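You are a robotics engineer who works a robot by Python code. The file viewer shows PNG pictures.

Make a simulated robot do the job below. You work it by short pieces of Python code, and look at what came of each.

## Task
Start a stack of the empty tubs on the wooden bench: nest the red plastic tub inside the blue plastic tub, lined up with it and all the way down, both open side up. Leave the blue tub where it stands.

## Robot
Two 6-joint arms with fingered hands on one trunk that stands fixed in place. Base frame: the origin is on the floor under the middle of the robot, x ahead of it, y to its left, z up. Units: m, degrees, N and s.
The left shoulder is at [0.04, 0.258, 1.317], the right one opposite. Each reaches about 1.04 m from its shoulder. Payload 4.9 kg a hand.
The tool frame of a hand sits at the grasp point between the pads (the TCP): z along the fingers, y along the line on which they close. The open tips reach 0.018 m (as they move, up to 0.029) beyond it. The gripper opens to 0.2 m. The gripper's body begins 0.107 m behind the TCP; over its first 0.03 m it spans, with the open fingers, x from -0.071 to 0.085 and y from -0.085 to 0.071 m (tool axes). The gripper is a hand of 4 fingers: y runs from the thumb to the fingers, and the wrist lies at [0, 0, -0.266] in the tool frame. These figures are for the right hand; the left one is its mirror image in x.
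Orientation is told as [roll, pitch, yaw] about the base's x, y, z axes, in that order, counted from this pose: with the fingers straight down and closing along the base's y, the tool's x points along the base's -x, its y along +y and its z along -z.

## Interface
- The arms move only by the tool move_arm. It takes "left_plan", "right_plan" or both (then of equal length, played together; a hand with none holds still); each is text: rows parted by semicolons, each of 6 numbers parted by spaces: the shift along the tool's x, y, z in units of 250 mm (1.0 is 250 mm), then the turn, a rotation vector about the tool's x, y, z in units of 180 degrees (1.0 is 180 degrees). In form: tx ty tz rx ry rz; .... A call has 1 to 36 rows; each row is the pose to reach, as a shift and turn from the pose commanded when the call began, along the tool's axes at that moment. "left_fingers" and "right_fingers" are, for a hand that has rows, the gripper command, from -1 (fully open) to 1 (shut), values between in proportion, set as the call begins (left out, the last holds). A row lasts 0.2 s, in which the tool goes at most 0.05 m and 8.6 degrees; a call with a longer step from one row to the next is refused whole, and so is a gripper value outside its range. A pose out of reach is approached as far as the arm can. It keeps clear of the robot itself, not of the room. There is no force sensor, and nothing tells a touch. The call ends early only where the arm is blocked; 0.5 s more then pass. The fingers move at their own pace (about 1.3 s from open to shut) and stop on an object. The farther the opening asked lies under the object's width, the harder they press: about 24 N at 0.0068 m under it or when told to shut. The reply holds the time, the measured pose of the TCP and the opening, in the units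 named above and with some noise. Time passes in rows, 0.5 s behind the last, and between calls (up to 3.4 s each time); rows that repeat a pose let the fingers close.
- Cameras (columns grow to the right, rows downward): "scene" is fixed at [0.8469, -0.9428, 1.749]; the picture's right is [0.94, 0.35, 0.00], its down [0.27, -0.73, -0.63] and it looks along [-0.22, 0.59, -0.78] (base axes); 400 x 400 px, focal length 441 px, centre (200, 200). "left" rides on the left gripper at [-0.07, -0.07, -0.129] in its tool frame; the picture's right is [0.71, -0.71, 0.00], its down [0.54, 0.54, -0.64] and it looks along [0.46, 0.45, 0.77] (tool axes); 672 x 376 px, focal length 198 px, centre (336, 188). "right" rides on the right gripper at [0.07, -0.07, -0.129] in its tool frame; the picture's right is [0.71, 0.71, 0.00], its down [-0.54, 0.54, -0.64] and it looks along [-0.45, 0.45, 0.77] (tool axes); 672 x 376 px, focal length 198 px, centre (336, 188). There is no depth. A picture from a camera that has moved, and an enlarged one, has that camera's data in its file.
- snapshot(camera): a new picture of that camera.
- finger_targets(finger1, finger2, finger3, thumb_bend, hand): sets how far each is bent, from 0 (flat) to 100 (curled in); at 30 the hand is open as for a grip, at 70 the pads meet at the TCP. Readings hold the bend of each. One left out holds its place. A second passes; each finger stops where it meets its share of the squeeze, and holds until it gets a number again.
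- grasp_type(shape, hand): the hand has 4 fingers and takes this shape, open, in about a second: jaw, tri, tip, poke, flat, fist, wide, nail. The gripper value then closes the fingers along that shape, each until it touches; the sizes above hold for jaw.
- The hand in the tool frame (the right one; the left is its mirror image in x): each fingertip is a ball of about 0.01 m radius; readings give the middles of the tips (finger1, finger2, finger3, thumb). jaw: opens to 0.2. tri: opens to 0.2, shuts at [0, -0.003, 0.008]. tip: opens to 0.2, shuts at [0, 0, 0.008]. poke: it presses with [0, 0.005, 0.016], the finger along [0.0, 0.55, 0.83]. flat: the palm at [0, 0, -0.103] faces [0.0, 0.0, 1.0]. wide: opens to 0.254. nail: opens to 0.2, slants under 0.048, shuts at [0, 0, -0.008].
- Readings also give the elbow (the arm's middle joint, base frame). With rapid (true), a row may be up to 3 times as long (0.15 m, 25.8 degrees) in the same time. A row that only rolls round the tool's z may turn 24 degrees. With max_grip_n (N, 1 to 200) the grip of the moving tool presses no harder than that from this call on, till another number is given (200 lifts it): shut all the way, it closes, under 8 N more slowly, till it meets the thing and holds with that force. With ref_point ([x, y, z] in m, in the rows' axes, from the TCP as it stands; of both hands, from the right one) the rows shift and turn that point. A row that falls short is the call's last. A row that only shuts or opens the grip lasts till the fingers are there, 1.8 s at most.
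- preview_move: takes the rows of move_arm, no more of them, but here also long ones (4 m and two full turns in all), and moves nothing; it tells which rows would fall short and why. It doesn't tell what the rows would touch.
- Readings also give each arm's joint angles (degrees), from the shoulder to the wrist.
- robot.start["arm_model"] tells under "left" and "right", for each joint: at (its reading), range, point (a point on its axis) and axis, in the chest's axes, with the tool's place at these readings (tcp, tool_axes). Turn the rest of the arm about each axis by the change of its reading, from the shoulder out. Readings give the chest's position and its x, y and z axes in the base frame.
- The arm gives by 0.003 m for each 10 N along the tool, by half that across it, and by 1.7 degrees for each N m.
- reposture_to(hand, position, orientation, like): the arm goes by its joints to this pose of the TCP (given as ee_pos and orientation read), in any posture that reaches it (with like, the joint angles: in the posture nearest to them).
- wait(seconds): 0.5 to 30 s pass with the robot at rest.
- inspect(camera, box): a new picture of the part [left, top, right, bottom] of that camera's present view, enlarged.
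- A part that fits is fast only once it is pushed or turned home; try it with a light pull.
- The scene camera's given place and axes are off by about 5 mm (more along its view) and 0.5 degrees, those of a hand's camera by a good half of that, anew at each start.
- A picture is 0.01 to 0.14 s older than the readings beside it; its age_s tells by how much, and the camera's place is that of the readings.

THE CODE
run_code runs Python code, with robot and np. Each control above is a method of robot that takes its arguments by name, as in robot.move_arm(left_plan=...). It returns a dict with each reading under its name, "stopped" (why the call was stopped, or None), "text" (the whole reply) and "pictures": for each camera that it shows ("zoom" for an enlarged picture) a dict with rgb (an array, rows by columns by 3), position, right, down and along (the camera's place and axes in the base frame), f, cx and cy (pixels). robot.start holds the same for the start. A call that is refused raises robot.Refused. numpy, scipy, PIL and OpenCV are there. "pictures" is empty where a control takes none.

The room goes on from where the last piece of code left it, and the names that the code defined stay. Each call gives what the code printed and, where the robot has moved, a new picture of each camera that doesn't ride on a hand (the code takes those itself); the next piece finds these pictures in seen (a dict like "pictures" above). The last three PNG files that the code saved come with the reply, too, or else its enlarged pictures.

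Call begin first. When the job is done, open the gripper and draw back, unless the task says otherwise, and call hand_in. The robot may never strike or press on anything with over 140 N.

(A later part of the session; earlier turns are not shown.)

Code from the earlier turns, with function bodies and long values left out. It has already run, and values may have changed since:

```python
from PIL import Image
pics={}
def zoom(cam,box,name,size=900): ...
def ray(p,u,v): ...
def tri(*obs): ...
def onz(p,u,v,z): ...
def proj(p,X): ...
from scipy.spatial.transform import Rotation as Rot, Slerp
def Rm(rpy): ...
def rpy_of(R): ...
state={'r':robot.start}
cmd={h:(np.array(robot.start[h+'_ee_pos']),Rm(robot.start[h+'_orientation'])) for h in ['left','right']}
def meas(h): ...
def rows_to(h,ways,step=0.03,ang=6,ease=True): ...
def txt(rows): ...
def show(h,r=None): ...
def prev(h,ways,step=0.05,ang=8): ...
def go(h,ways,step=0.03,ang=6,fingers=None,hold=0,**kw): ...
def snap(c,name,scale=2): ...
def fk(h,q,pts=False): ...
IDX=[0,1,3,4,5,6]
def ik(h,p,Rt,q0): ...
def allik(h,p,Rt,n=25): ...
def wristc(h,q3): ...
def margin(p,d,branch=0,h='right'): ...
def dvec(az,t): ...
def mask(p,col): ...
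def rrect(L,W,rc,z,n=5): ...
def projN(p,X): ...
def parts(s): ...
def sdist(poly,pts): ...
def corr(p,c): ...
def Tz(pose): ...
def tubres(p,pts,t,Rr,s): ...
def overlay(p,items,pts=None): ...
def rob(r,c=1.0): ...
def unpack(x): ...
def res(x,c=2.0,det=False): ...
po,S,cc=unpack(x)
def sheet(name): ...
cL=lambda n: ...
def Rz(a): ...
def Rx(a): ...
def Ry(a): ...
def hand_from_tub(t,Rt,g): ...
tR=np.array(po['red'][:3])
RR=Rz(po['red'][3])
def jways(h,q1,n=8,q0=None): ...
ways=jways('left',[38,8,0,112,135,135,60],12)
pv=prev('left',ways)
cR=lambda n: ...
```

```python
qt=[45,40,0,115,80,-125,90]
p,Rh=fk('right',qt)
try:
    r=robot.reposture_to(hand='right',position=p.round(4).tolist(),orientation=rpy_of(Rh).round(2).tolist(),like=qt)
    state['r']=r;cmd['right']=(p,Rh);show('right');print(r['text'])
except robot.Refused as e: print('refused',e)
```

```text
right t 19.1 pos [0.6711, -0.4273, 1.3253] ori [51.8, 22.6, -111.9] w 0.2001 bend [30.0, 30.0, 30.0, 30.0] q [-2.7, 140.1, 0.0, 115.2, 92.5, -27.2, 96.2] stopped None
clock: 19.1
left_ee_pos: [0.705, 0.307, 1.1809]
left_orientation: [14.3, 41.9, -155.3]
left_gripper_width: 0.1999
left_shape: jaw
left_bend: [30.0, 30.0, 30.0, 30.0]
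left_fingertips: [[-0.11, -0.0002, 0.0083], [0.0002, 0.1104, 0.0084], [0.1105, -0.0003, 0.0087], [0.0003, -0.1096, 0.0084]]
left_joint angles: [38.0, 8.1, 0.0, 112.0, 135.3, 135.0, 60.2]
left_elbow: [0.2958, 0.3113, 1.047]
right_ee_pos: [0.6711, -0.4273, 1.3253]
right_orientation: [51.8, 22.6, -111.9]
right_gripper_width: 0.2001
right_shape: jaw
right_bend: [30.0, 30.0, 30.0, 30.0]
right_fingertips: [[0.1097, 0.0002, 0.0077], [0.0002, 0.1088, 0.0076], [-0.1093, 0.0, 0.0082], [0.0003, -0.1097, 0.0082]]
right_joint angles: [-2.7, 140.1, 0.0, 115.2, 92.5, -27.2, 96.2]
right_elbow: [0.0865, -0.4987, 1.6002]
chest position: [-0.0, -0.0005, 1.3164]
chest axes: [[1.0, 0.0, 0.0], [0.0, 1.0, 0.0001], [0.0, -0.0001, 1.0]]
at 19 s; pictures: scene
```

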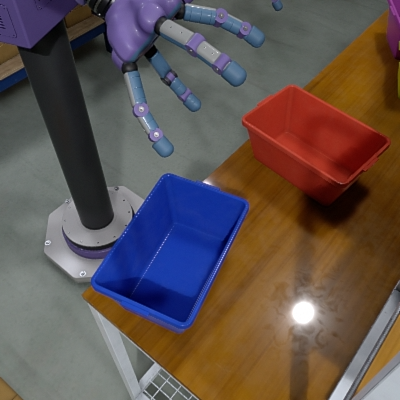

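```python
q0=np.array(state['r']['right_joint angles'])
for qt in [[45,40,0,115,80,-125,90],[50,18,0,100,70,-130,80],[52,22,0,105,90,-130,90]]:
    print(qt);pa=fk('right',q0)[0];pb=fk('right',qt)[0]
    for i in range(0,11):
        q=q0+(np.array(qt)-q0)*i/10;p,Rh,P=fk('right',q,True)
        e=pb-pa;tt=np.clip((p-pa)@e/(e@e+1e-9),0,1)
        print(p.round(2),Rh[:,2].round(2),'elbow',P[3].round(2),'dev',np.linalg.norm(p-pa-tt*e).round(2))
    print([s.round(0) for s in allik('right',*fk('right',qt),n=14)[0]])
```

```text
[45, 40, 0, 115, 80, -125, 90]
[ 0.67 -0.43  1.32] [ 0.82 -0.07 -0.57] elbow [ 0.09 -0.5   1.6 ] dev 0.0
[ 0.66 -0.47  1.33] [ 0.82 -0.11 -0.56] elbow [ 0.06 -0.54  1.56] dev 0.04
[ 0.65 -0.5   1.33] [ 0.82 -0.14 -0.55] elbow [ 0.05 -0.58  1.51] dev 0.08
[ 0.64 -0.52  1.33] [ 0.82 -0.16 -0.55] elbow [ 0.05 -0.61  1.45] dev 0.1
[ 0.64 -0.53  1.32] [ 0.81 -0.17 -0.56] elbow [ 0.05 -0.63  1.39] dev 0.11
[ 0.63 -0.54  1.31] [ 0.81 -0.17 -0.56] elbow [ 0.07 -0.63  1.33] dev 0.12
[ 0.64 -0.53  1.31] [ 0.81 -0.15 -0.57] elbow [ 0.1  -0.63  1.27] dev 0.11
[ 0.65 -0.52  1.3 ] [ 0.81 -0.14 -0.58] elbow [ 0.13 -0.61  1.22] dev 0.09
[ 0.65 -0.49  1.3 ] [ 0.81 -0.12 -0.58] elbow [ 0.17 -0.58  1.18] dev 0.07
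[ 0.66 -0.46  1.31] [ 0.81 -0.09 -0.58] elbow [ 0.22 -0.54  1.15] dev 0.04
[ 0.67 -0.43  1.33] [ 0.82 -0.07 -0.57] elbow [ 0.27 -0.5   1.14] dev 0.0
[array([ -3., 140.,   0., 115.,  93., -27.,  95.]), array([  45.,   40.,    0.,  115.,   80., -125.,   90.])]
[50, 18, 0, 100, 70, -130, 80]
[ 0.67 -0.43  1.32] [ 0.82 -0.07 -0.57] elbow [ 0.09 -0.5   1.6 ] dev 0.0
[ 0.66 -0.48  1.34] [ 0.83 -0.12 -0.54] elbow [ 0.06 -0.55  1.55] dev 0.06
[ 0.66 -0.53  1.34] [ 0.84 -0.16 -0.52] elbow [ 0.05 -0.59  1.48] dev 0.1
[ 0.65 -0.56  1.33] [ 0.84 -0.18 -0.52] elbow [ 0.05 -0.62  1.41] dev 0.14
[ 0.66 -0.58  1.31] [ 0.83 -0.19 -0.53] elbow [ 0.07 -0.63  1.33] dev 0.16
[ 0.66 -0.58  1.29] [ 0.81 -0.17 -0.55] elbow [ 0.1  -0.62  1.26] dev 0.16
[ 0.68 -0.57  1.26] [ 0.8  -0.14 -0.59] elbow [ 0.14 -0.6   1.2 ] dev 0.15
[ 0.7  -0.53  1.25] [ 0.78 -0.1  -0.62] elbow [ 0.19 -0.56  1.16] dev 0.13
[ 0.72 -0.48  1.24] [ 0.76 -0.04 -0.65] elbow [ 0.24 -0.51  1.12] dev 0.11
[ 0.74 -0.42  1.24] [ 0.74  0.02 -0.67] elbow [ 0.29 -0.45  1.11] dev 0.06
[ 0.75 -0.34  1.26] [ 0.72  0.08 -0.69] elbow [ 0.33 -0.37  1.11] dev 0.0
[array([ 50.,  18.,   0., 100., 156., 130., 166.]), array([  50.,   18.,    0.,  100.,   70., -130.,   80.])]
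[52, 22, 0, 105, 90, -130, 90]
[ 0.67 -0.43  1.32] [ 0.82 -0.07 -0.57] elbow [ 0.09 -0.5   1.6 ] dev 0.0
[ 0.66 -0.47  1.34] [ 0.83 -0.11 -0.55] elbow [ 0.06 -0.55  1.55] dev 0.05
[ 0.65 -0.51  1.34] [ 0.83 -0.12 -0.55] elbow [ 0.05 -0.59  1.49] dev 0.09
[ 0.65 -0.53  1.33] [ 0.82 -0.11 -0.56] elbow [ 0.05 -0.62  1.42] dev 0.11
[ 0.65 -0.54  1.31] [ 0.82 -0.09 -0.57] elbow [ 0.06 -0.63  1.34] dev 0.12
[ 0.65 -0.53  1.3 ] [ 0.81 -0.04 -0.59] elbow [ 0.09 -0.63  1.28] dev 0.11
[ 0.66 -0.51  1.28] [ 0.8   0.03 -0.61] elbow [ 0.13 -0.61  1.22] dev 0.09
[ 0.68 -0.47  1.27] [ 0.78  0.1  -0.62] elbow [ 0.18 -0.57  1.17] dev 0.06
[ 0.69 -0.41  1.28] [ 0.76  0.19 -0.62] elbow [ 0.24 -0.53  1.14] dev 0.05
[ 0.71 -0.35  1.29] [ 0.74  0.26 -0.62] elbow [ 0.29 -0.47  1.13] dev 0.03
[ 0.71 -0.28  1.32] [ 0.72  0.34 -0.61] elbow [ 0.33 -0.4   1.13] dev 0.0
[array([  52.,   22.,    0.,  105.,   90., -130.,   90.])]
at 19 s; pictures: none, as the robot has not moved
```

```python
qt=[52,22,0,105,90,-130,90]
p,Rh=fk('right',qt)
try:
    r=robot.reposture_to(hand='right',position=p.round(4).tolist(),orientation=rpy_of(Rh).round(2).tolist(),like=qt)
    state['r']=r;cmd['right']=(p,Rh);show('right');print(r['right_elbow'])
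except robot.Refused as e: print('refused',e)
```

```text
refused it found no way there; nothing moved
at 19 s; pictures: scene
```

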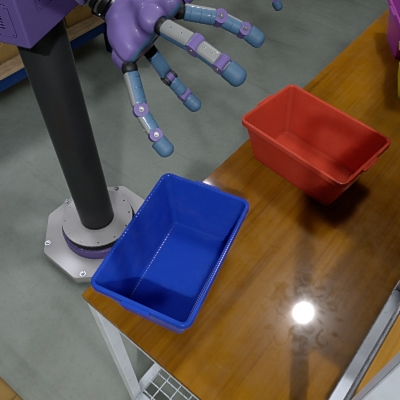

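```python
for qt in [[45,40,0,115,80,-125,90],[50,18,0,100,70,-130,80]]:
    p,Rh=fk('right',qt)
    try:
        r=robot.reposture_to(hand='right',position=p.round(4).tolist(),orientation=rpy_of(Rh).round(2).tolist(),like=qt)
        state['r']=r;cmd['right']=(p,Rh);show('right');print(r['right_elbow'])
        if r['right_joint angles'][1]<90:break
    except robot.Refused as e: print('refused',e)
```

```text
right t 19.4 pos [0.6712, -0.4273, 1.3253] ori [51.8, 22.6, -111.9] w 0.2001 bend [30.0, 30.0, 30.0, 30.0] q [-2.7, 140.1, 0.0, 115.2, 92.6, -27.2, 96.1] stopped None
[0.088, -0.4976, 1.6028]
refused it found no way there; nothing moved
at 19 s; pictures: scene
```

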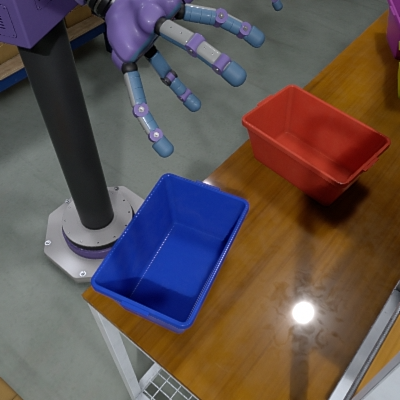

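```python
G=(np.array([-0.02,0.003,-0.04]),Rx(15)@Rm([0,0,-45]))
for dz in [0.0,0.16]:
    p,Rh=hand_from_tub(tR+[0,0,dz],RR,G)
    pv=prev('right',[(p,Rh)])
for qt in [[50,18,0,100,70,-130,80],[52,22,0,105,90,-130,90]]:
    pv=prev('right',[fk('right',qt)])
pv=prev('right',jways('right',[45,40,0,115,80,-125,90],20))
```

```text
right hand would fall short: row 2, 3, 4, 5, 6, 7, 8, 9, 10 (row 2: joint 2 at its end (1 is at the shoulder); short by 0.05 m and 7.0 degrees; another posture of the arm reaches the last pose)
right fingertips at the last pose, as now bent (base frame): [[0.774, 0.006, 1.001], [0.914, -0.059, 1.002], [0.851, -0.194, 0.962], [0.71, -0.129, 0.961]]
right hand would fall short: row 1, 2, 3, 4, 5, 6, 7, 8, 9 (row 1: joint 2 at its end (1 is at the shoulder); short by 0.01 m and 2.0 degrees; another posture of the arm reaches the last pose)
right fingertips at the last pose, as now bent (base frame): [[0.774, 0.006, 1.162], [0.914, -0.059, 1.162], [0.851, -0.194, 1.122], [0.71, -0.129, 1.121]]
right hand would fall short: row 1, 2, 3 (row 1: joint 2 at its end (1 is at the shoulder); short by 0.01 m and 1.0 degrees; another posture of the arm reaches the last pose)
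right fingertips at the last pose, as now bent (base frame): [[0.788, -0.246, 1.293], [0.827, -0.394, 1.316], [0.726, -0.437, 1.208], [0.687, -0.289, 1.184]]
right hand would fall short: row 2, 3, 4 (row 2: joint 2 at its end (1 is at the shoulder); short by 0.02 m and 3.0 degrees; another posture of the arm reaches the last pose)
right fingertips at the last pose, as now bent (base frame): [[0.733, -0.193, 1.376], [0.793, -0.334, 1.37], [0.705, -0.367, 1.248], [0.643, -0.225, 1.254]]
every row is in reach
right fingertips at the last pose, as now bent (base frame): [[0.716, -0.334, 1.363], [0.729, -0.483, 1.399], [0.641, -0.521, 1.278], [0.627, -0.371, 1.241]]
at 19 s; pictures: scene
```

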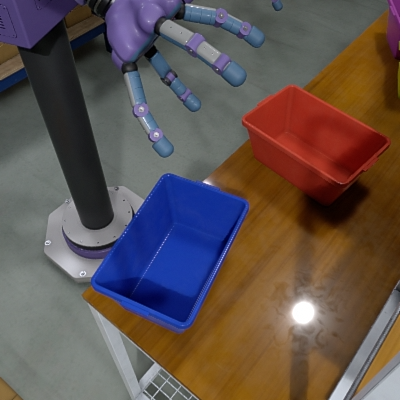

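```python
q0=np.array(state['r']['right_joint angles']);qe=np.array([45,40,0,115,80,-125,90.])
qa=q0+(qe-q0)*0.38
go('right',jways('right',qa,14),hold=1)
for fr in [0.62,0.7]:
    qt=q0+(qe-q0)*fr
    p,Rh=fk('right',qt);print(qt.round(0))
    try:
        r=robot.reposture_to(hand='right',position=p.round(4).tolist(),orientation=rpy_of(Rh).round(2).tolist(),like=qt.round(1).tolist())
        state['r']=r;cmd['right']=(p,Rh);show('right');print(r['right_elbow'])
        if r['right_joint angles'][1]<90:break
    except robot.Refused as e: print('refused',e)
```

```text
right t 22.7 pos [0.6362, -0.5302, 1.325] ori [52.2, 24.8, -119.5] w 0.2001 bend [30.0, 30.0, 30.0, 30.0] q [15.0, 102.6, 0.0, 115.0, 87.9, -63.7, 93.5] stopped None
[ 27.  78.   0. 115.  85. -88.  92.]
right t 23.6 pos [0.6393, -0.5278, 1.3052] ori [50.9, 25.3, -120.1] w 0.2001 bend [30.0, 30.0, 30.0, 30.0] q [13.1, 102.1, 0.0, 115.2, 86.7, -62.6, 94.5] stopped None
[0.0561, -0.6242, 1.4001]
[ 31.  70.   0. 115.  84. -96.  92.]
right t 24.7 pos [0.6445, -0.515, 1.3018] ori [50.6, 25.3, -119.3] w 0.2001 bend [30.0, 30.0, 30.0, 30.0] q [8.8, 109.2, 0.0, 115.3, 87.3, -54.7, 95.3] stopped None
[0.0546, -0.6097, 1.4425]
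at 25 s; pictures: scene
```

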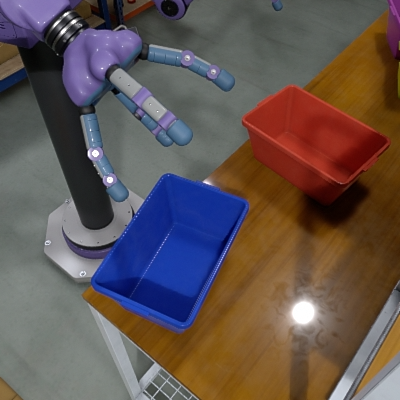

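```python
q0=np.array(state['r']['right_joint angles'])
def pvq(ways):
    rows=[]
    p0,Rr=cmd['right']
    for p,Rt in ways: rows.append(np.r_[Rr.T@(p-p0)/0.25,Rot.from_matrix(Rr.T@Rt).as_rotvec()/np.pi])
    try:
        r=robot.preview_move(right_plan=txt(rows));return r['text'].split('\n')[0]
    except robot.Refused as e: return 'refused '+str(e)
for qt in [[50,18,0,100,70,-130,80],[52,22,0,105,90,-130,90],[60,20,0,100,88,-60,90],[20,20,0,115,88,-55,95],[70,20,0,100,88,-130,90]]:
    for n in [12,24]:
        print(qt,n,pvq(jways('right',qt,n)))
```

```text
[50, 18, 0, 100, 70, -130, 80] 12 every row is in reach
[50, 18, 0, 100, 70, -130, 80] 24 every row is in reach
[52, 22, 0, 105, 90, -130, 90] 12 every row is in reach
[52, 22, 0, 105, 90, -130, 90] 24 every row is in reach
[60, 20, 0, 100, 88, -60, 90] 12 every row is in reach
[60, 20, 0, 100, 88, -60, 90] 24 every row is in reach
[20, 20, 0, 115, 88, -55, 95] 12 every row is in reach
[20, 20, 0, 115, 88, -55, 95] 24 every row is in reach
[70, 20, 0, 100, 88, -130, 90] 12 every row is in reach
[70, 20, 0, 100, 88, -130, 90] 24 every row is in reach
at 25 s; pictures: scene
```

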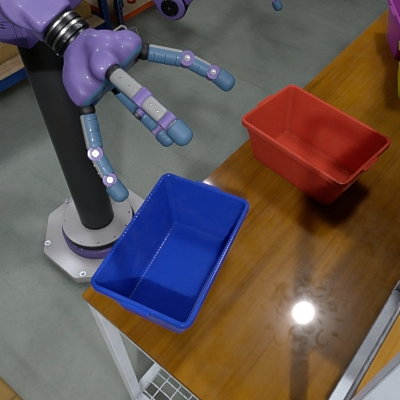

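```python
ways=jways('right',[52,22,0,105,90,-130,90],24)
print(min(p[2] for p,_ in ways))
r=go('right',ways,hold=1);print(r['right_elbow'])
```

```text
1.2671412211929582
right t 30.6 pos [0.6965, -0.3352, 1.3] ori [45.2, 36.4, -104.5] w 0.2001 bend [30.0, 30.0, 30.0, 30.0] q [-10.7, 147.5, 0.0, 112.2, 165.0, -6.8, 26.1] stopped stopped in row 25 (right hand): the arm was blocked; the commanded pose is now the measured one
ERR 0.05786831972404904 clock: 30.6
left_ee_pos: [0.7051, 0.3071, 1.1808]
left_orientation: [14.3, 41.9, -155.3]
left_gripper_width: 0.1999
left_shape: jaw
left_bend: [30.0, 30.0, 30.0, 30.0]
left_fingertips: [[-0.11, -0.0002, 0.0083], [0.0002, 0.1104, 0.0084], [0.1105, -0.0003, 0.0087], [0.0003, -0.1096, 0.0084]]
left_joint angles: [38.0, 8.1, 0.0, 112.0, 135.3, 135.0, 60.2]
left_elbow: [0.294, 0.3102, 1.0464]
right_ee_pos: [0.6965, -0.3352, 1.3]
right_orientation: [45.2, 36.4, -104.5]
right_gripper_width: 0.2001
right_shape: jaw
right_bend: [30.0, 30.0, 30.0, 30.0]
right_fingertips: [[0.1097, 0.0002, 0.0077], [0.0002, 0.1088, 0.0076], [-0.1093, 0.0, 0.0082], [0.0003, -0.1097, 0.0082]]
right_joint angles: [-10.7, 147.5, 0.0, 112.2, 165.0, -6.8, 26.1]
right_elbow: [0.1327, -0.4586, 1.6198]
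right joints allow a turn about the tool's z of: [0.0, 0.0]
chest position: [-0.0, -0.0004, 1.3164]
chest axes: [[1.0, 0.0, 0.0], [0.0, 1.0, 0.0], [0.0, 0.0, 1.0]]
stopped in row 25 (right hand): the arm was blocked; the commanded pose is now the measured one
[0.1327, -0.4586, 1.6198]
at 31 s; pictures: scene
```

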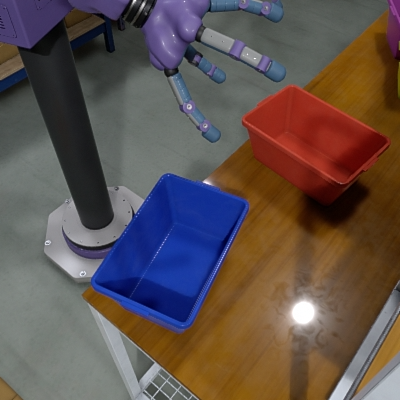

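```python
cmd['right']=meas('right')
def repo(qt,like=True):
    p,Rh=fk('right',qt)
    try:
        kw={'like':[float(v) for v in qt]} if like else {}
        r=robot.reposture_to(hand='right',position=p.round(4).tolist(),orientation=rpy_of(Rh).round(2).tolist(),**kw)
        state['r']=r;cmd['right']=(p,Rh);show('right');print(r['right_elbow']);return r
    except robot.Refused as e: print('refused',qt,e)
qt=[35,100,0,115,80,-75,90]
q0=np.array(state['r']['right_joint angles'])
for i in range(0,11,2):
    q=q0+(np.array(qt)-q0)*i/10;p,Rh,P=fk('right',q,True);print(p.round(2),Rh[:,2].round(2),'wrist',P[5].round(2))
r=repo(qt)
```

```text
[ 0.7  -0.33  1.3 ] [ 0.79  0.23 -0.57] wrist [ 0.49 -0.39  1.45]
[ 0.66 -0.36  1.34] [ 0.77  0.26 -0.58] wrist [ 0.46 -0.43  1.49]
[ 0.63 -0.4   1.37] [ 0.78  0.2  -0.59] wrist [ 0.43 -0.45  1.52]
[ 0.62 -0.45  1.4 ] [ 0.83  0.06 -0.55] wrist [ 0.4  -0.47  1.55]
[ 0.61 -0.52  1.45] [ 0.89 -0.14 -0.44] wrist [ 0.37 -0.48  1.57]
[ 0.59 -0.59  1.52] [ 0.9  -0.36 -0.24] wrist [ 0.35 -0.49  1.58]
refused [35, 100, 0, 115, 80, -75, 90] it found no way there; nothing moved
at 31 s; pictures: scene
```

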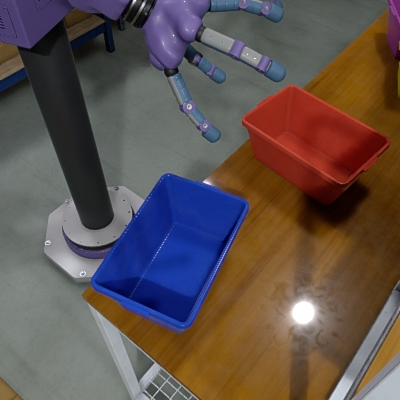

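```python
ways=jways('right',[-8,138,0,112,150,-30,40],8)+jways('right',[5,120,0,115,95,-55,90],16,q0=[-8,138,0,112,150,-30,40])
print(np.array([p for p,_ in ways]).round(2)[::3])
print(pvq(ways))
r=go('right',ways,hold=1)
```

```text
[[ 0.69 -0.34  1.29]
 [ 0.67 -0.34  1.27]
 [ 0.64 -0.36  1.25]
 [ 0.63 -0.38  1.24]
 [ 0.62 -0.41  1.25]
 [ 0.62 -0.43  1.25]
 [ 0.62 -0.46  1.26]
 [ 0.63 -0.5   1.28]]
every row is in reach
right t 35.8 pos [0.6278, -0.5146, 1.2956] ori [47.6, 15.1, -119.6] w 0.2001 bend [30.0, 30.0, 30.0, 30.0] q [5.0, 119.8, 0.0, 115.3, 94.6, -55.1, 90.9] stopped None
at 36 s; pictures: scene
```

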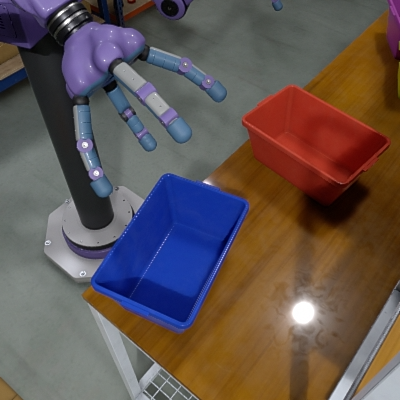

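```python
def jac(h,q):
    p,Rh=fk(h,q);J=[]
    for i in IDX:
        d=np.array(q,float);d[i]+=0.01;p2,R2=fk(h,d)
        J.append(np.r_[p2-p,Rot.from_matrix(R2@Rh.T).as_rotvec()*0.3]/np.radians(0.01))
    return np.array(J).T
qm=np.array([28,90,0,115,88,-80,90.])
u,s,vt=np.linalg.svd(jac('right',qm));print(s.round(3),vt[-1].round(2))
dq=np.array([-6,-18,0,0,0,12,0.])
print('n.dq',vt[-1]@dq[IDX]/np.linalg.norm(dq))
for f in [-1,0,1,1.5]:
    p,Rh,P=fk('right',qm+f*dq,True);print((qm+f*dq),p.round(2),Rh[:,2].round(2),'wrist',P[5].round(2),'elbow',P[3].round(2))
```

```text
[0.803 0.666 0.505 0.189 0.129 0.   ] [ 0.36 -0.63 -0.   -0.07 -0.68 -0.02]
n.dq 0.04642217693021985
[ 34. 108.   0. 115.  88. -92.  90.] [ 0.53 -0.64  1.51] [ 0.73 -0.58 -0.36] wrist [ 0.34 -0.48  1.6 ] elbow [ 0.   -0.61  1.43]
[ 28.  90.   0. 115.  88. -80.  90.] [ 0.62 -0.54  1.37] [ 0.84 -0.19 -0.5 ] wrist [ 0.4  -0.49  1.51] elbow [ 0.07 -0.63  1.33]
[ 22.  72.   0. 115.  88. -68.  90.] [ 0.67 -0.43  1.27] [ 0.85  0.2  -0.48] wrist [ 0.44 -0.48  1.4 ] elbow [ 0.11 -0.61  1.22]
[ 19.  63.   0. 115.  88. -62.  90.] [ 0.68 -0.37  1.24] [ 0.83  0.36 -0.41] wrist [ 0.46 -0.47  1.35] elbow [ 0.13 -0.59  1.17]
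at 36 s; pictures: none, as the robot has not moved
```

```python
qa=qm-0.8*dq
ways=jways('right',qa,14)
print(pvq(ways))
r=go('right',ways,hold=1,step=0.04,ang=7)
if not r['stopped']:
    ways=jways('right',qm+1.2*dq,14)
    print(pvq(ways))
    r=go('right',ways,hold=1,step=0.04,ang=7);print(r['right_elbow'])
```

```text
every row is in reach
right t 39.2 pos [0.5525, -0.6199, 1.4789] ori [66.2, 7.7, -127.4] w 0.2001 bend [30.0, 30.0, 30.0, 30.0] q [32.5, 105.0, 0.0, 115.2, 88.3, -89.4, 90.6] stopped None
every row is in reach
right t 42.5 pos [0.6751, -0.4027, 1.2552] ori [41.4, 52.0, -114.3] w 0.2001 bend [30.0, 30.0, 30.0, 30.0] q [20.2, 68.9, 0.0, 115.5, 87.4, -65.0, 90.5] stopped None
[0.1206, -0.6071, 1.2038]
at 43 s; pictures: scene
```

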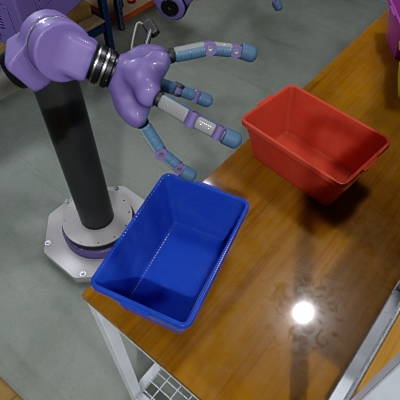

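```python
def tips_w(p,Rh,r=0.11):
    return np.array([p+Rh@np.array(v) for v in[[r,0,.008],[0,r,.008],[-r,0,.008],[0,-r,.008]]])
p,Rh=hand_from_tub(tR+[0,0,0.16],RR,G)
qpre,e=ik('right',p,Rh,[67,-9,0,33,46,-125,27]);print(qpre.round(1),e)
qmid=[52,22,0,100,80,-125,80]
ways=jways('right',qmid,12)+jways('right',qpre,14,q0=qmid)
for w in ways[::2]:print(w[0].round(2),w[1][:,2].round(2),tips_w(*w)[:,2].min().round(3),tips_w(*w)[:,0].max().round(3))
print(len(rows_to('right',ways,0.04,7)),pvq(ways))
```

```text
[  78.5   -8.1    0.    35.2   60.6 -133.3   40.9] 1.8215819611514828e-10
[ 0.68 -0.41  1.26] [ 0.85  0.25 -0.47] 1.168 0.739
[ 0.69 -0.41  1.26] [ 0.84  0.23 -0.49] 1.173 0.753
[ 0.71 -0.41  1.26] [ 0.83  0.22 -0.52] 1.179 0.769
[ 0.72 -0.39  1.27] [ 0.81  0.22 -0.55] 1.188 0.786
[ 0.73 -0.37  1.27] [ 0.78  0.23 -0.58] 1.202 0.803
[ 0.74 -0.34  1.29] [ 0.76  0.23 -0.61] 1.22 0.819
[ 0.76 -0.32  1.29] [ 0.71  0.24 -0.66] 1.219 0.845
[ 0.79 -0.3   1.27] [ 0.65  0.26 -0.71] 1.201 0.881
[ 0.82 -0.28  1.24] [ 0.57  0.28 -0.77] 1.183 0.91
[ 0.83 -0.25  1.22] [ 0.48  0.3  -0.82] 1.165 0.931
[ 0.84 -0.21  1.2 ] [ 0.38  0.31 -0.87] 1.149 0.941
[ 0.83 -0.16  1.18] [ 0.27  0.29 -0.92] 1.136 0.94
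[ 0.82 -0.12  1.16] [ 0.16  0.26 -0.95] 1.126 0.926
26 every row is in reach
at 43 s; pictures: scene
```

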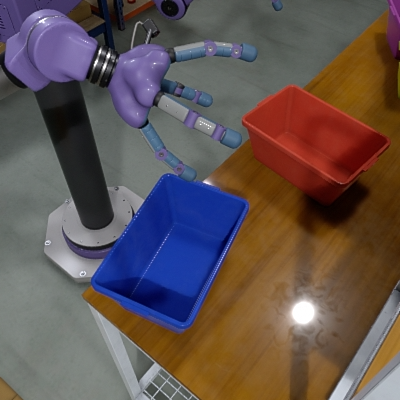

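```python
r=go('right',ways,hold=1,step=0.04,ang=7)
def fing(h,v,n=1,**kw):
    r=robot.move_arm(**{h+'_plan':'; '.join(['0 0 0 0 0 0']*n),h+'_fingers':v},**kw);state['r']=r
    print('v',round(v,3),'w',r[h+'_gripper_width'],'bend',r[h+'_bend'],'tips',r[h+'_fingertips'],'pos',r[h+'_ee_pos'],r[h+'_orientation'],r['stopped']);return r
if not r['stopped']:
    r=robot.grasp_type(shape='wide',hand='right');state['r']=r;print(r['right_gripper_width'],r['right_bend'],r['right_fingertips'])
    for v in [-0.7,-0.6,-0.5,-0.4,-0.1]:fing('right',v,2)
    snap('right','R2')
```

```text
right t 48.6 pos [0.8126, -0.093, 1.1487] ori [10.8, 10.5, -69.3] w 0.2001 bend [30.0, 30.0, 30.0, 30.0] q [78.4, -8.2, 0.0, 35.3, 60.1, -132.8, 41.0] stopped None
0.2516 [11.0, 11.0, 11.0, 0.0] [[0.1374, -0.0002, -0.0091], [0.0003, 0.1372, -0.0087], [-0.1371, 0.0003, -0.0082], [-0.0006, -0.137, -0.0119]]
v -0.7 w 0.2093 bend [26.0, 26.0, 26.0, 24.0] tips [[0.1157, 0.0, 0.0051], [0.0003, 0.1153, 0.0054], [-0.1164, -0.0001, 0.0051], [0.0002, -0.1166, 0.0039]] pos [0.8126, -0.0931, 1.1487] [10.8, 10.5, -69.4] None
v -0.6 w 0.1988 bend [30.0, 30.0, 30.0, 29.0] tips [[0.1094, 0.0005, 0.0082], [0.0002, 0.1092, 0.008], [-0.1102, 0.0002, 0.0076], [-0.0003, -0.1111, 0.0072]] pos [0.8126, -0.0931, 1.1487] [10.8, 10.5, -69.4] None
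v -0.5 w 0.1884 bend [32.0, 32.0, 32.0, 33.0] tips [[0.1047, -0.0005, 0.0075], [0.0002, 0.1046, 0.008], [-0.1046, 0.0007, 0.0083], [-0.0002, -0.1055, 0.0085]] pos [0.8126, -0.0931, 1.1487] [10.8, 10.5, -69.4] None
v -0.4 w 0.1769 bend [34.0, 34.0, 35.0, 35.0] tips [[0.0997, 0.0002, 0.0083], [0.0, 0.0988, 0.008], [-0.099, 0.0002, 0.0073], [-0.0001, -0.0986, 0.0089]] pos [0.8126, -0.0931, 1.1487] [10.8, 10.5, -69.4] None
v -0.1 w 0.139 bend [42.0, 42.0, 42.0, 42.0] tips [[0.0791, -0.0003, 0.0081], [0.0007, 0.0792, 0.0077], [-0.0787, -0.0003, 0.0081], [-0.0004, -0.0797, 0.0082]] pos [0.8126, -0.0931, 1.1487] [10.8, 10.5, -69.4] None
at 56 s; pictures: scene, R2.png
```

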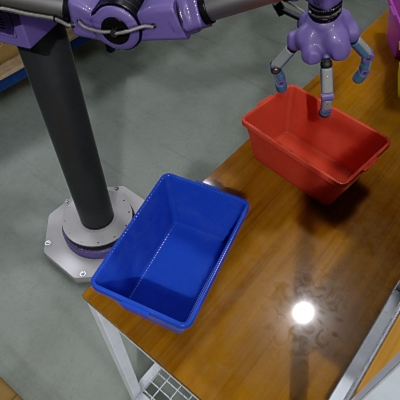

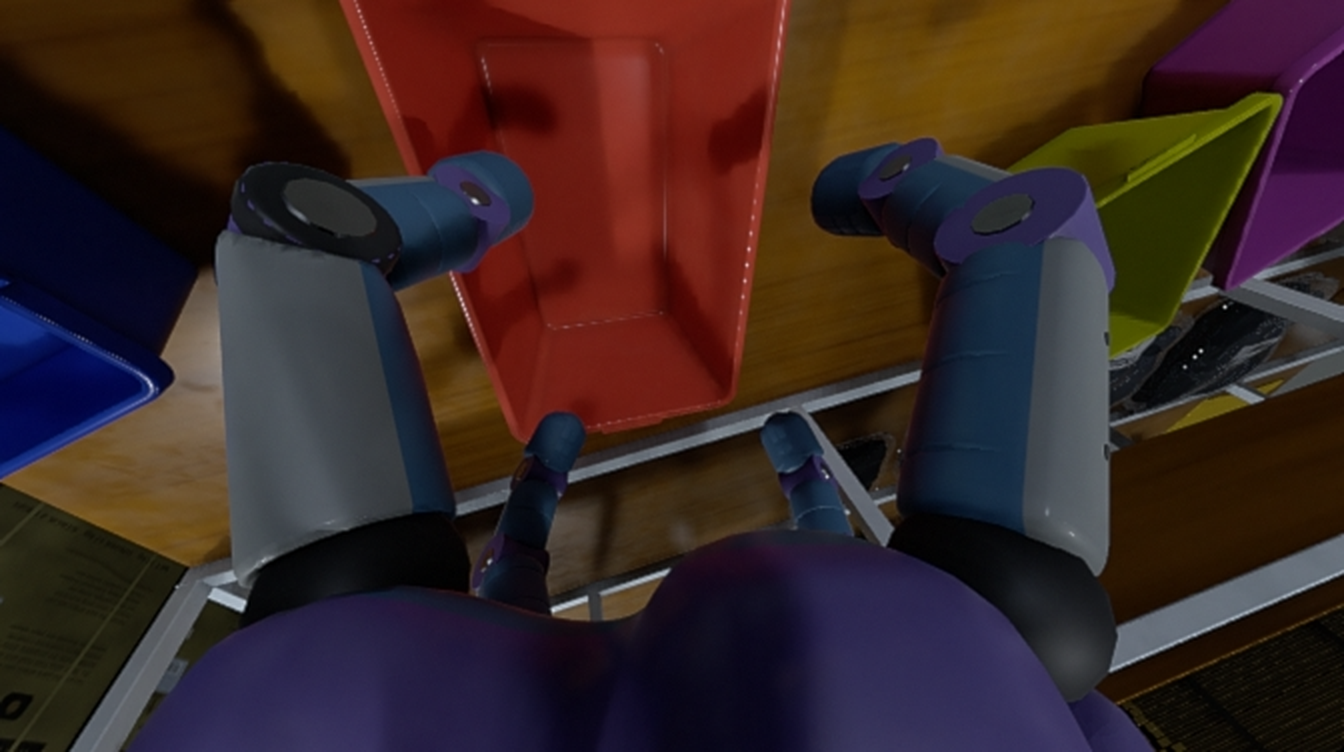

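```python
camT=dict(position=np.array([.07,-.07,-.129]),right=np.array([.7071,.7071,0]),down=np.array([-.541,.541,-.644]),along=np.array([-.455,.455,.765]),f=395.,cx=672.,cy=376.)
camT=corr(camT,cc['right'])
def onplane(p,u,v,ax,val):
    o,d=ray(p,u,v);return (o+d*(val-o[ax])/d[ax]).round(4)
for nm,uv in [('PIP110',(1007,213)),('DIP110',(961,119)),('PIP79',(1003,213)),('DIP79',(893,168))]:
    print('f1',nm,onplane(camT,*uv,1,-0.0105))
for nm,uv in [('PIP110',(341,212)),('DIP110',(384,119)),('PIP79',(323,204)),('DIP79',(473,194))]:
    print('th',nm,onplane(camT,*uv,0,0.0105))
print('PIP disc edge',onplane(camT,1090,190,1,-0.0105),onplane(camT,940,250,1,-0.0105))
for nm,uv in[('tip f1 79',(845,200)),('tip th 79',(500,190))]:print(nm,onplane(camT,*uv,2,0.006))
print(proj(camT,[.079,0,.008]),proj(camT,[0,.079,.008]),proj(camT,[-.079,0,.008]),proj(camT,[0,-.079,.008]))
zoom('scene',[250,10,390,150],'hand2')
im=overlay(corr(pics['R2'],cc['right']),[Tz(po[k])+(S[k],) for k in ['red']]);Image.fromarray(im).save('ov.png')
```

```text
f1 PIP110 [ 0.0943 -0.0105 -0.0599]
f1 DIP110 [ 0.1064 -0.0105 -0.0234]
f1 PIP79 [ 0.094  -0.0105 -0.0594]
f1 DIP79 [ 0.0915 -0.0105 -0.021 ]
th PIP110 [ 0.0105 -0.0926 -0.0543]
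th DIP110 [ 0.0105 -0.1055 -0.0153]
th PIP79 [ 0.0105 -0.095  -0.0552]
th DIP79 [ 0.0105 -0.0819 -0.0172]
PIP disc edge [ 0.1019 -0.0105 -0.0662] [ 0.084  -0.0105 -0.0581]
tip f1 79 [0.0815 0.0018 0.006 ]
tip th 79 [ 0.0053 -0.0795  0.006 ]
[833.41543447 199.60038828] [776.22087143 427.22591579] [559.09721768 428.49864705] [494.96659495 201.19108274]
hand2 (400, 400, 3) {'position': array([ 0.8469, -0.9428,  1.749 ]), 'right': array([0.9371, 0.3489, 0.    ]), 'down': array([ 0.2721, -0.7309, -0.6259]), 'along': array([-0.2184,  0.5865, -0.7799]), 'f': 2837.25, 'cx': -321.52500000000003, 'cy': 1221.5249999999999, 'age_s': 0.068}
at 56 s; pictures: hand2.png, ov.png
```

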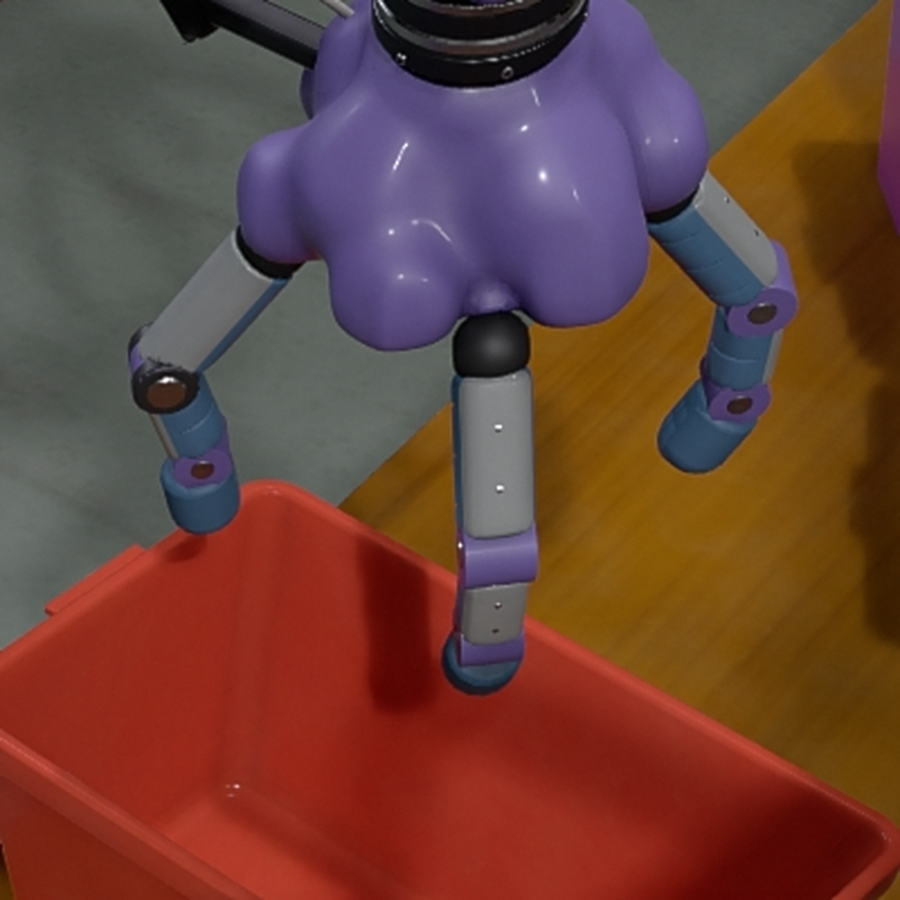

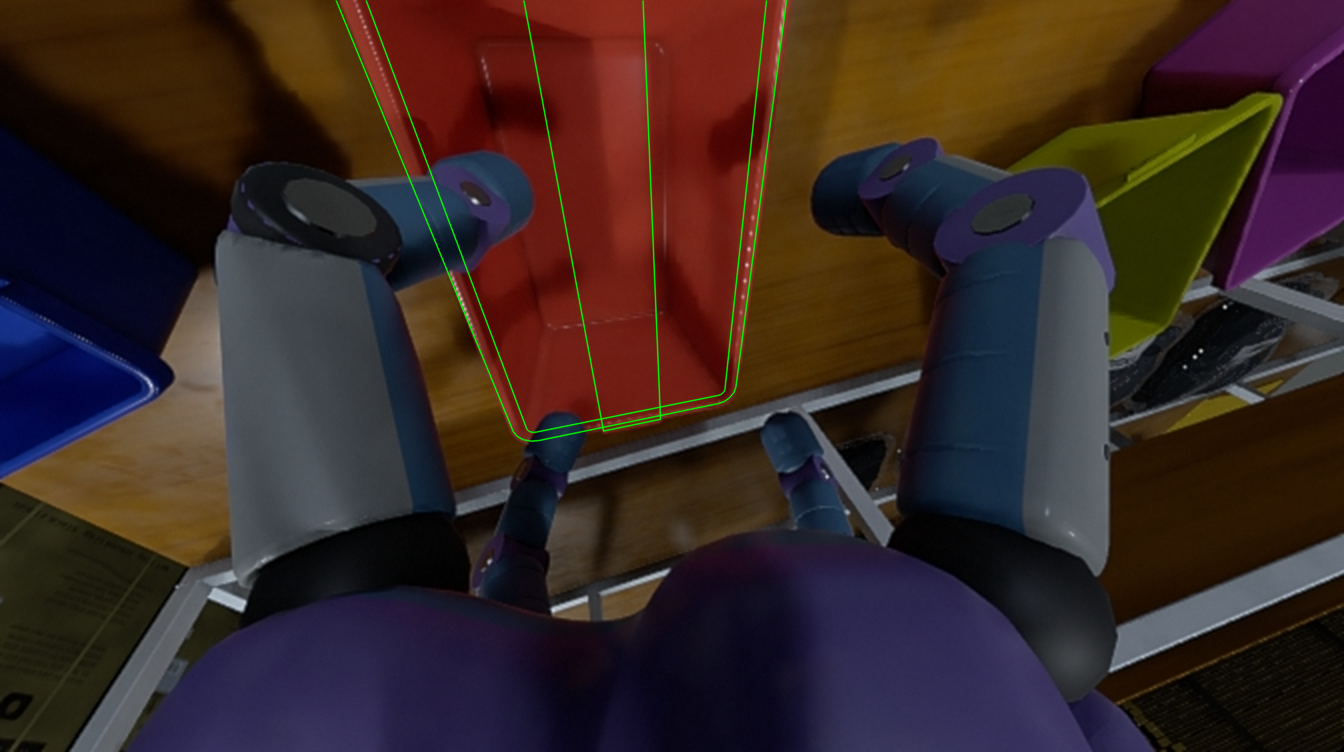

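```python
G=(np.array([-0.015,0.003,-0.036]),Rx(15)@Rm([0,0,-45]))
w1=hand_from_tub(tR+[0,0,0.05],RR,G);w2=hand_from_tub(tR,RR,G)
pv=prev('right',[w1,w2])
if 'fall short' not in pv['text']:
    go('right',[w1],step=0.015)
    go('right',[w2],step=0.008,hold=1)
    snap('right','R3');zoom('scene',[230,60,400,230],'red1')
```

```text
every row is in reach
right fingertips at the last pose, as now bent (base frame): [[0.79, -0.022, 0.999], [0.891, -0.07, 0.999], [0.845, -0.167, 0.97], [0.743, -0.12, 0.97]]
right t 57.8 pos [0.8168, -0.0967, 1.042] ori [10.8, 10.5, -69.4] w 0.1392 bend [42.0, 42.0, 42.0, 42.0] q [69.4, -8.0, 0.0, 36.8, 51.4, -121.1, 31.4] stopped None
right t 59.6 pos [0.8155, -0.0966, 0.9914] ori [10.7, 10.5, -69.4] w 0.1392 bend [42.0, 42.0, 42.0, 42.0] q [66.7, -7.9, 0.0, 34.8, 47.3, -114.3, 26.6] stopped None
red1 (400, 400, 3) {'position': array([ 0.8469, -0.9428,  1.749 ]), 'right': array([0.9371, 0.3489, 0.    ]), 'down': array([ 0.2721, -0.7309, -0.6259]), 'along': array([-0.2184,  0.5865, -0.7799]), 'f': 2336.625, 'cx': -158.85, 'cy': 741.15, 'age_s': 0.038}
at 60 s; pictures: scene, R3.png, red1.png
```

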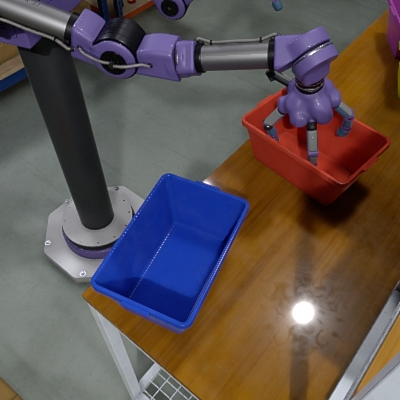

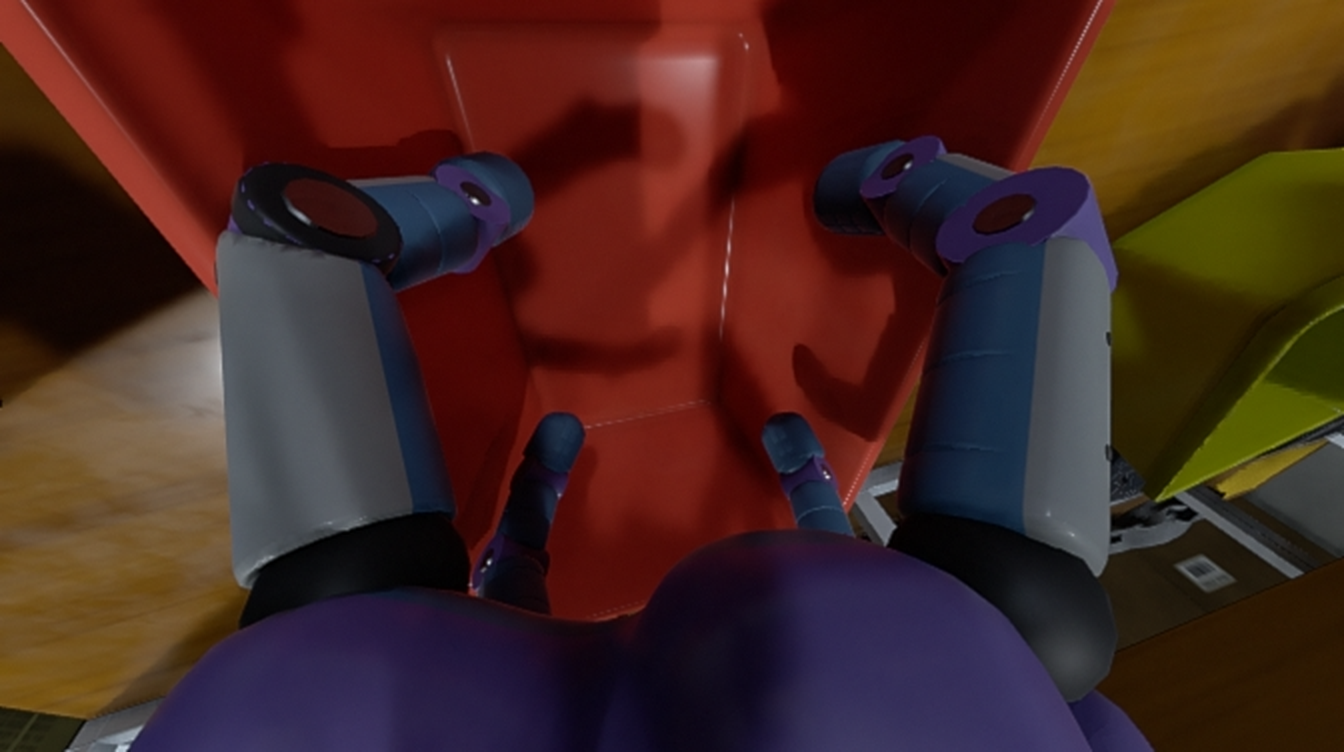

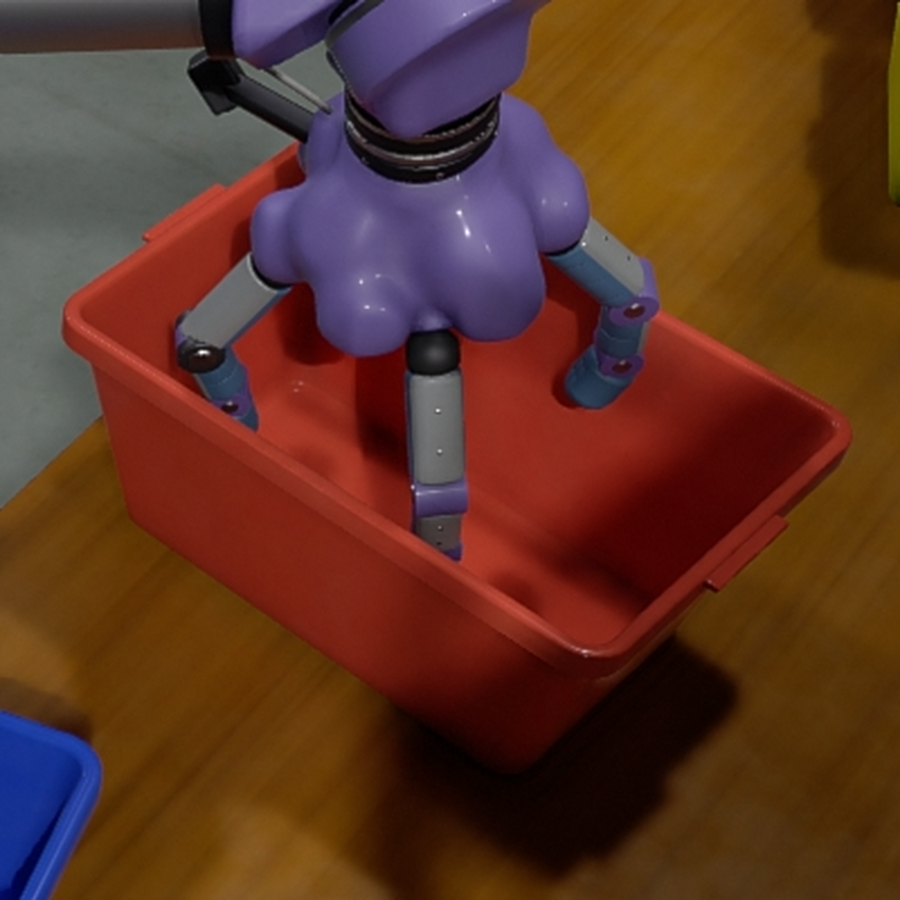

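```python
for v in [-0.25,-0.35,-0.42,-0.47,-0.52,-0.57]:
    r=fing('right',v,2)
snap('right','R4');zoom('scene',[230,60,400,230],'red2')
```

```text
v -0.25 w 0.1569 bend [38.0, 38.0, 38.0, 39.0] tips [[0.0893, 0.0004, 0.0081], [-0.0002, 0.0894, 0.0076], [-0.0889, 0.0006, 0.0078], [0.0004, -0.0885, 0.0076]] pos [0.8155, -0.0966, 0.9913] [10.8, 10.5, -69.4] None
v -0.35 w 0.1698 bend [36.0, 36.0, 36.0, 36.0] tips [[0.0948, 0.0, 0.0082], [0.0008, 0.095, 0.0081], [-0.0958, 0.0001, 0.0082], [0.0005, -0.0948, 0.0071]] pos [0.8155, -0.0966, 0.9914] [10.8, 10.5, -69.4] None
v -0.42 w 0.1795 bend [34.0, 34.0, 34.0, 34.0] tips [[0.1008, 0.0001, 0.0079], [-0.0002, 0.1001, 0.0077], [-0.1, 0.0, 0.009], [0.0003, -0.0999, 0.0076]] pos [0.8155, -0.0966, 0.9914] [10.8, 10.5, -69.4] None
v -0.47 w 0.1861 bend [33.0, 33.0, 33.0, 33.0] tips [[0.1026, 0.0003, 0.0078], [-0.0006, 0.103, 0.0082], [-0.1025, 0.0011, 0.0076], [0.0011, -0.1022, 0.0074]] pos [0.8155, -0.0966, 0.9914] [10.8, 10.5, -69.4] None
v -0.52 w 0.1922 bend [32.0, 31.0, 31.0, 32.0] tips [[0.106, -0.0001, 0.0086], [0.0002, 0.1054, 0.0078], [-0.1063, 0.0001, 0.0079], [0.0006, -0.1055, 0.008]] pos [0.8155, -0.0968, 0.9914] [10.8, 10.5, -69.3] None
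v -0.57 w 0.1984 bend [30.0, 30.0, 30.0, 30.0] tips [[0.1095, -0.0004, 0.0078], [0.0002, 0.1098, 0.0078], [-0.1087, -0.0006, 0.0082], [0.0, -0.1086, 0.0078]] pos [0.8156, -0.0966, 0.9915] [10.8, 10.6, -69.4] None
red2 (400, 400, 3) {'position': array([ 0.8469, -0.9428,  1.749 ]), 'right': array([0.9371, 0.3489, 0.    ]), 'down': array([ 0.2721, -0.7309, -0.6259]), 'along': array([-0.2184,  0.5865, -0.7799]), 'f': 2336.625, 'cx': -158.85, 'cy': 741.15, 'age_s': 0.055}
at 65 s; pictures: scene, R4.png, red2.png
```

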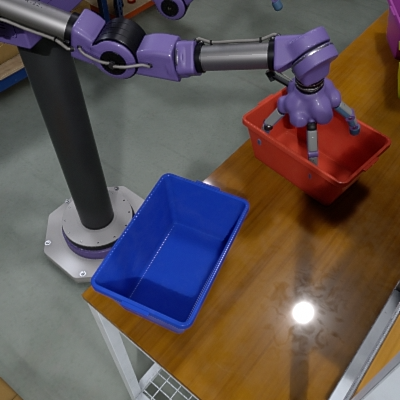

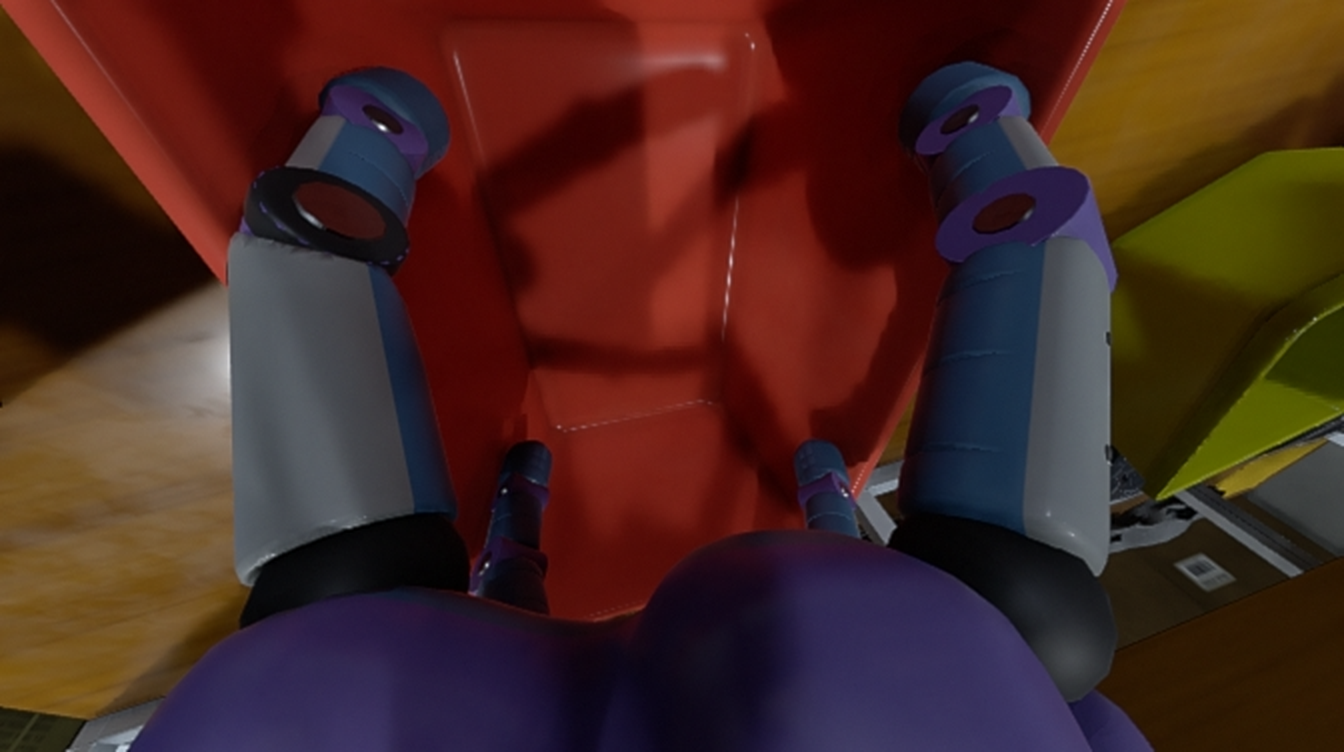

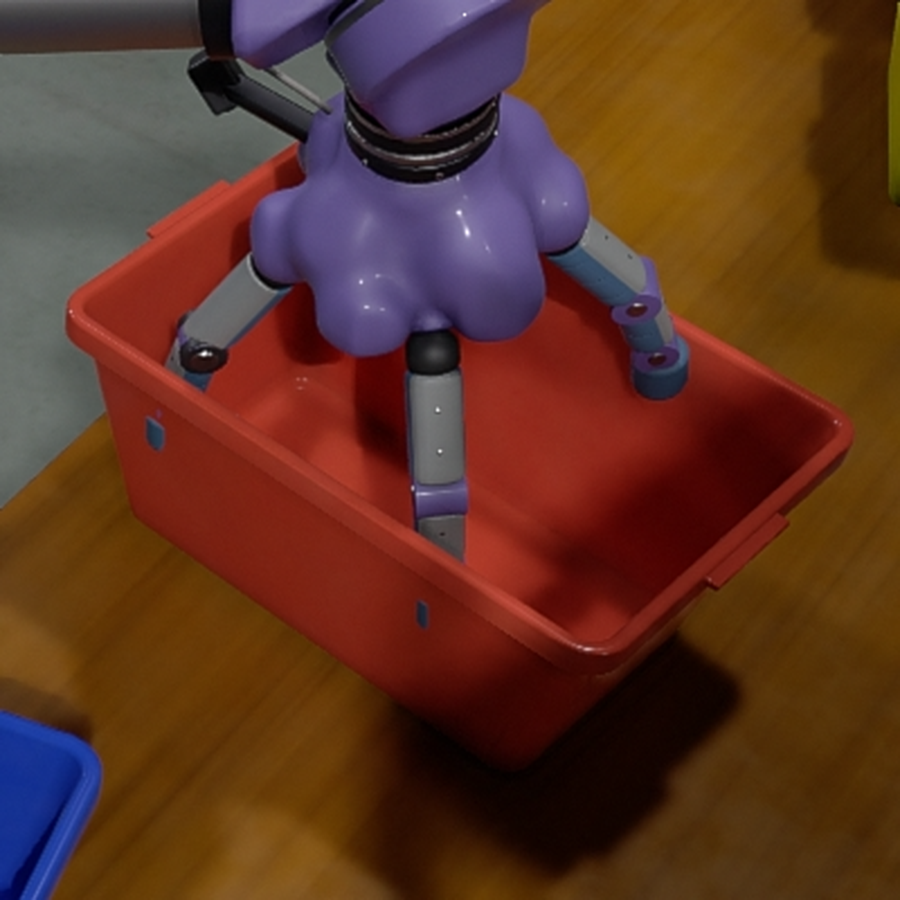

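```python
w=hand_from_tub(tR+[0,0,0.012],RR,G)
r=go('right',[w],step=0.004,hold=2)
print(r['right_fingertips'])
snap('right','R5');zoom('scene',[230,60,400,230],'red3')
```

```text
right t 66.6 pos [0.8169, -0.096, 1.0037] ori [10.7, 10.5, -69.4] w 0.199 bend [30.0, 30.0, 30.0, 29.0] q [67.5, -8.0, 0.0, 34.9, 48.1, -115.7, 27.5] stopped None
[[0.1088, -0.0003, 0.0074], [0.0009, 0.1102, 0.0083], [-0.1087, -0.0006, 0.0082], [0.0, -0.1086, 0.0078]]
red3 (400, 400, 3) {'position': array([ 0.8469, -0.9428,  1.749 ]), 'right': array([0.9371, 0.3489, 0.    ]), 'down': array([ 0.2721, -0.7309, -0.6259]), 'along': array([-0.2184,  0.5865, -0.7799]), 'f': 2336.625, 'cx': -158.85, 'cy': 741.15, 'age_s': 0.089}
at 67 s; pictures: scene, R5.png, red3.png
```

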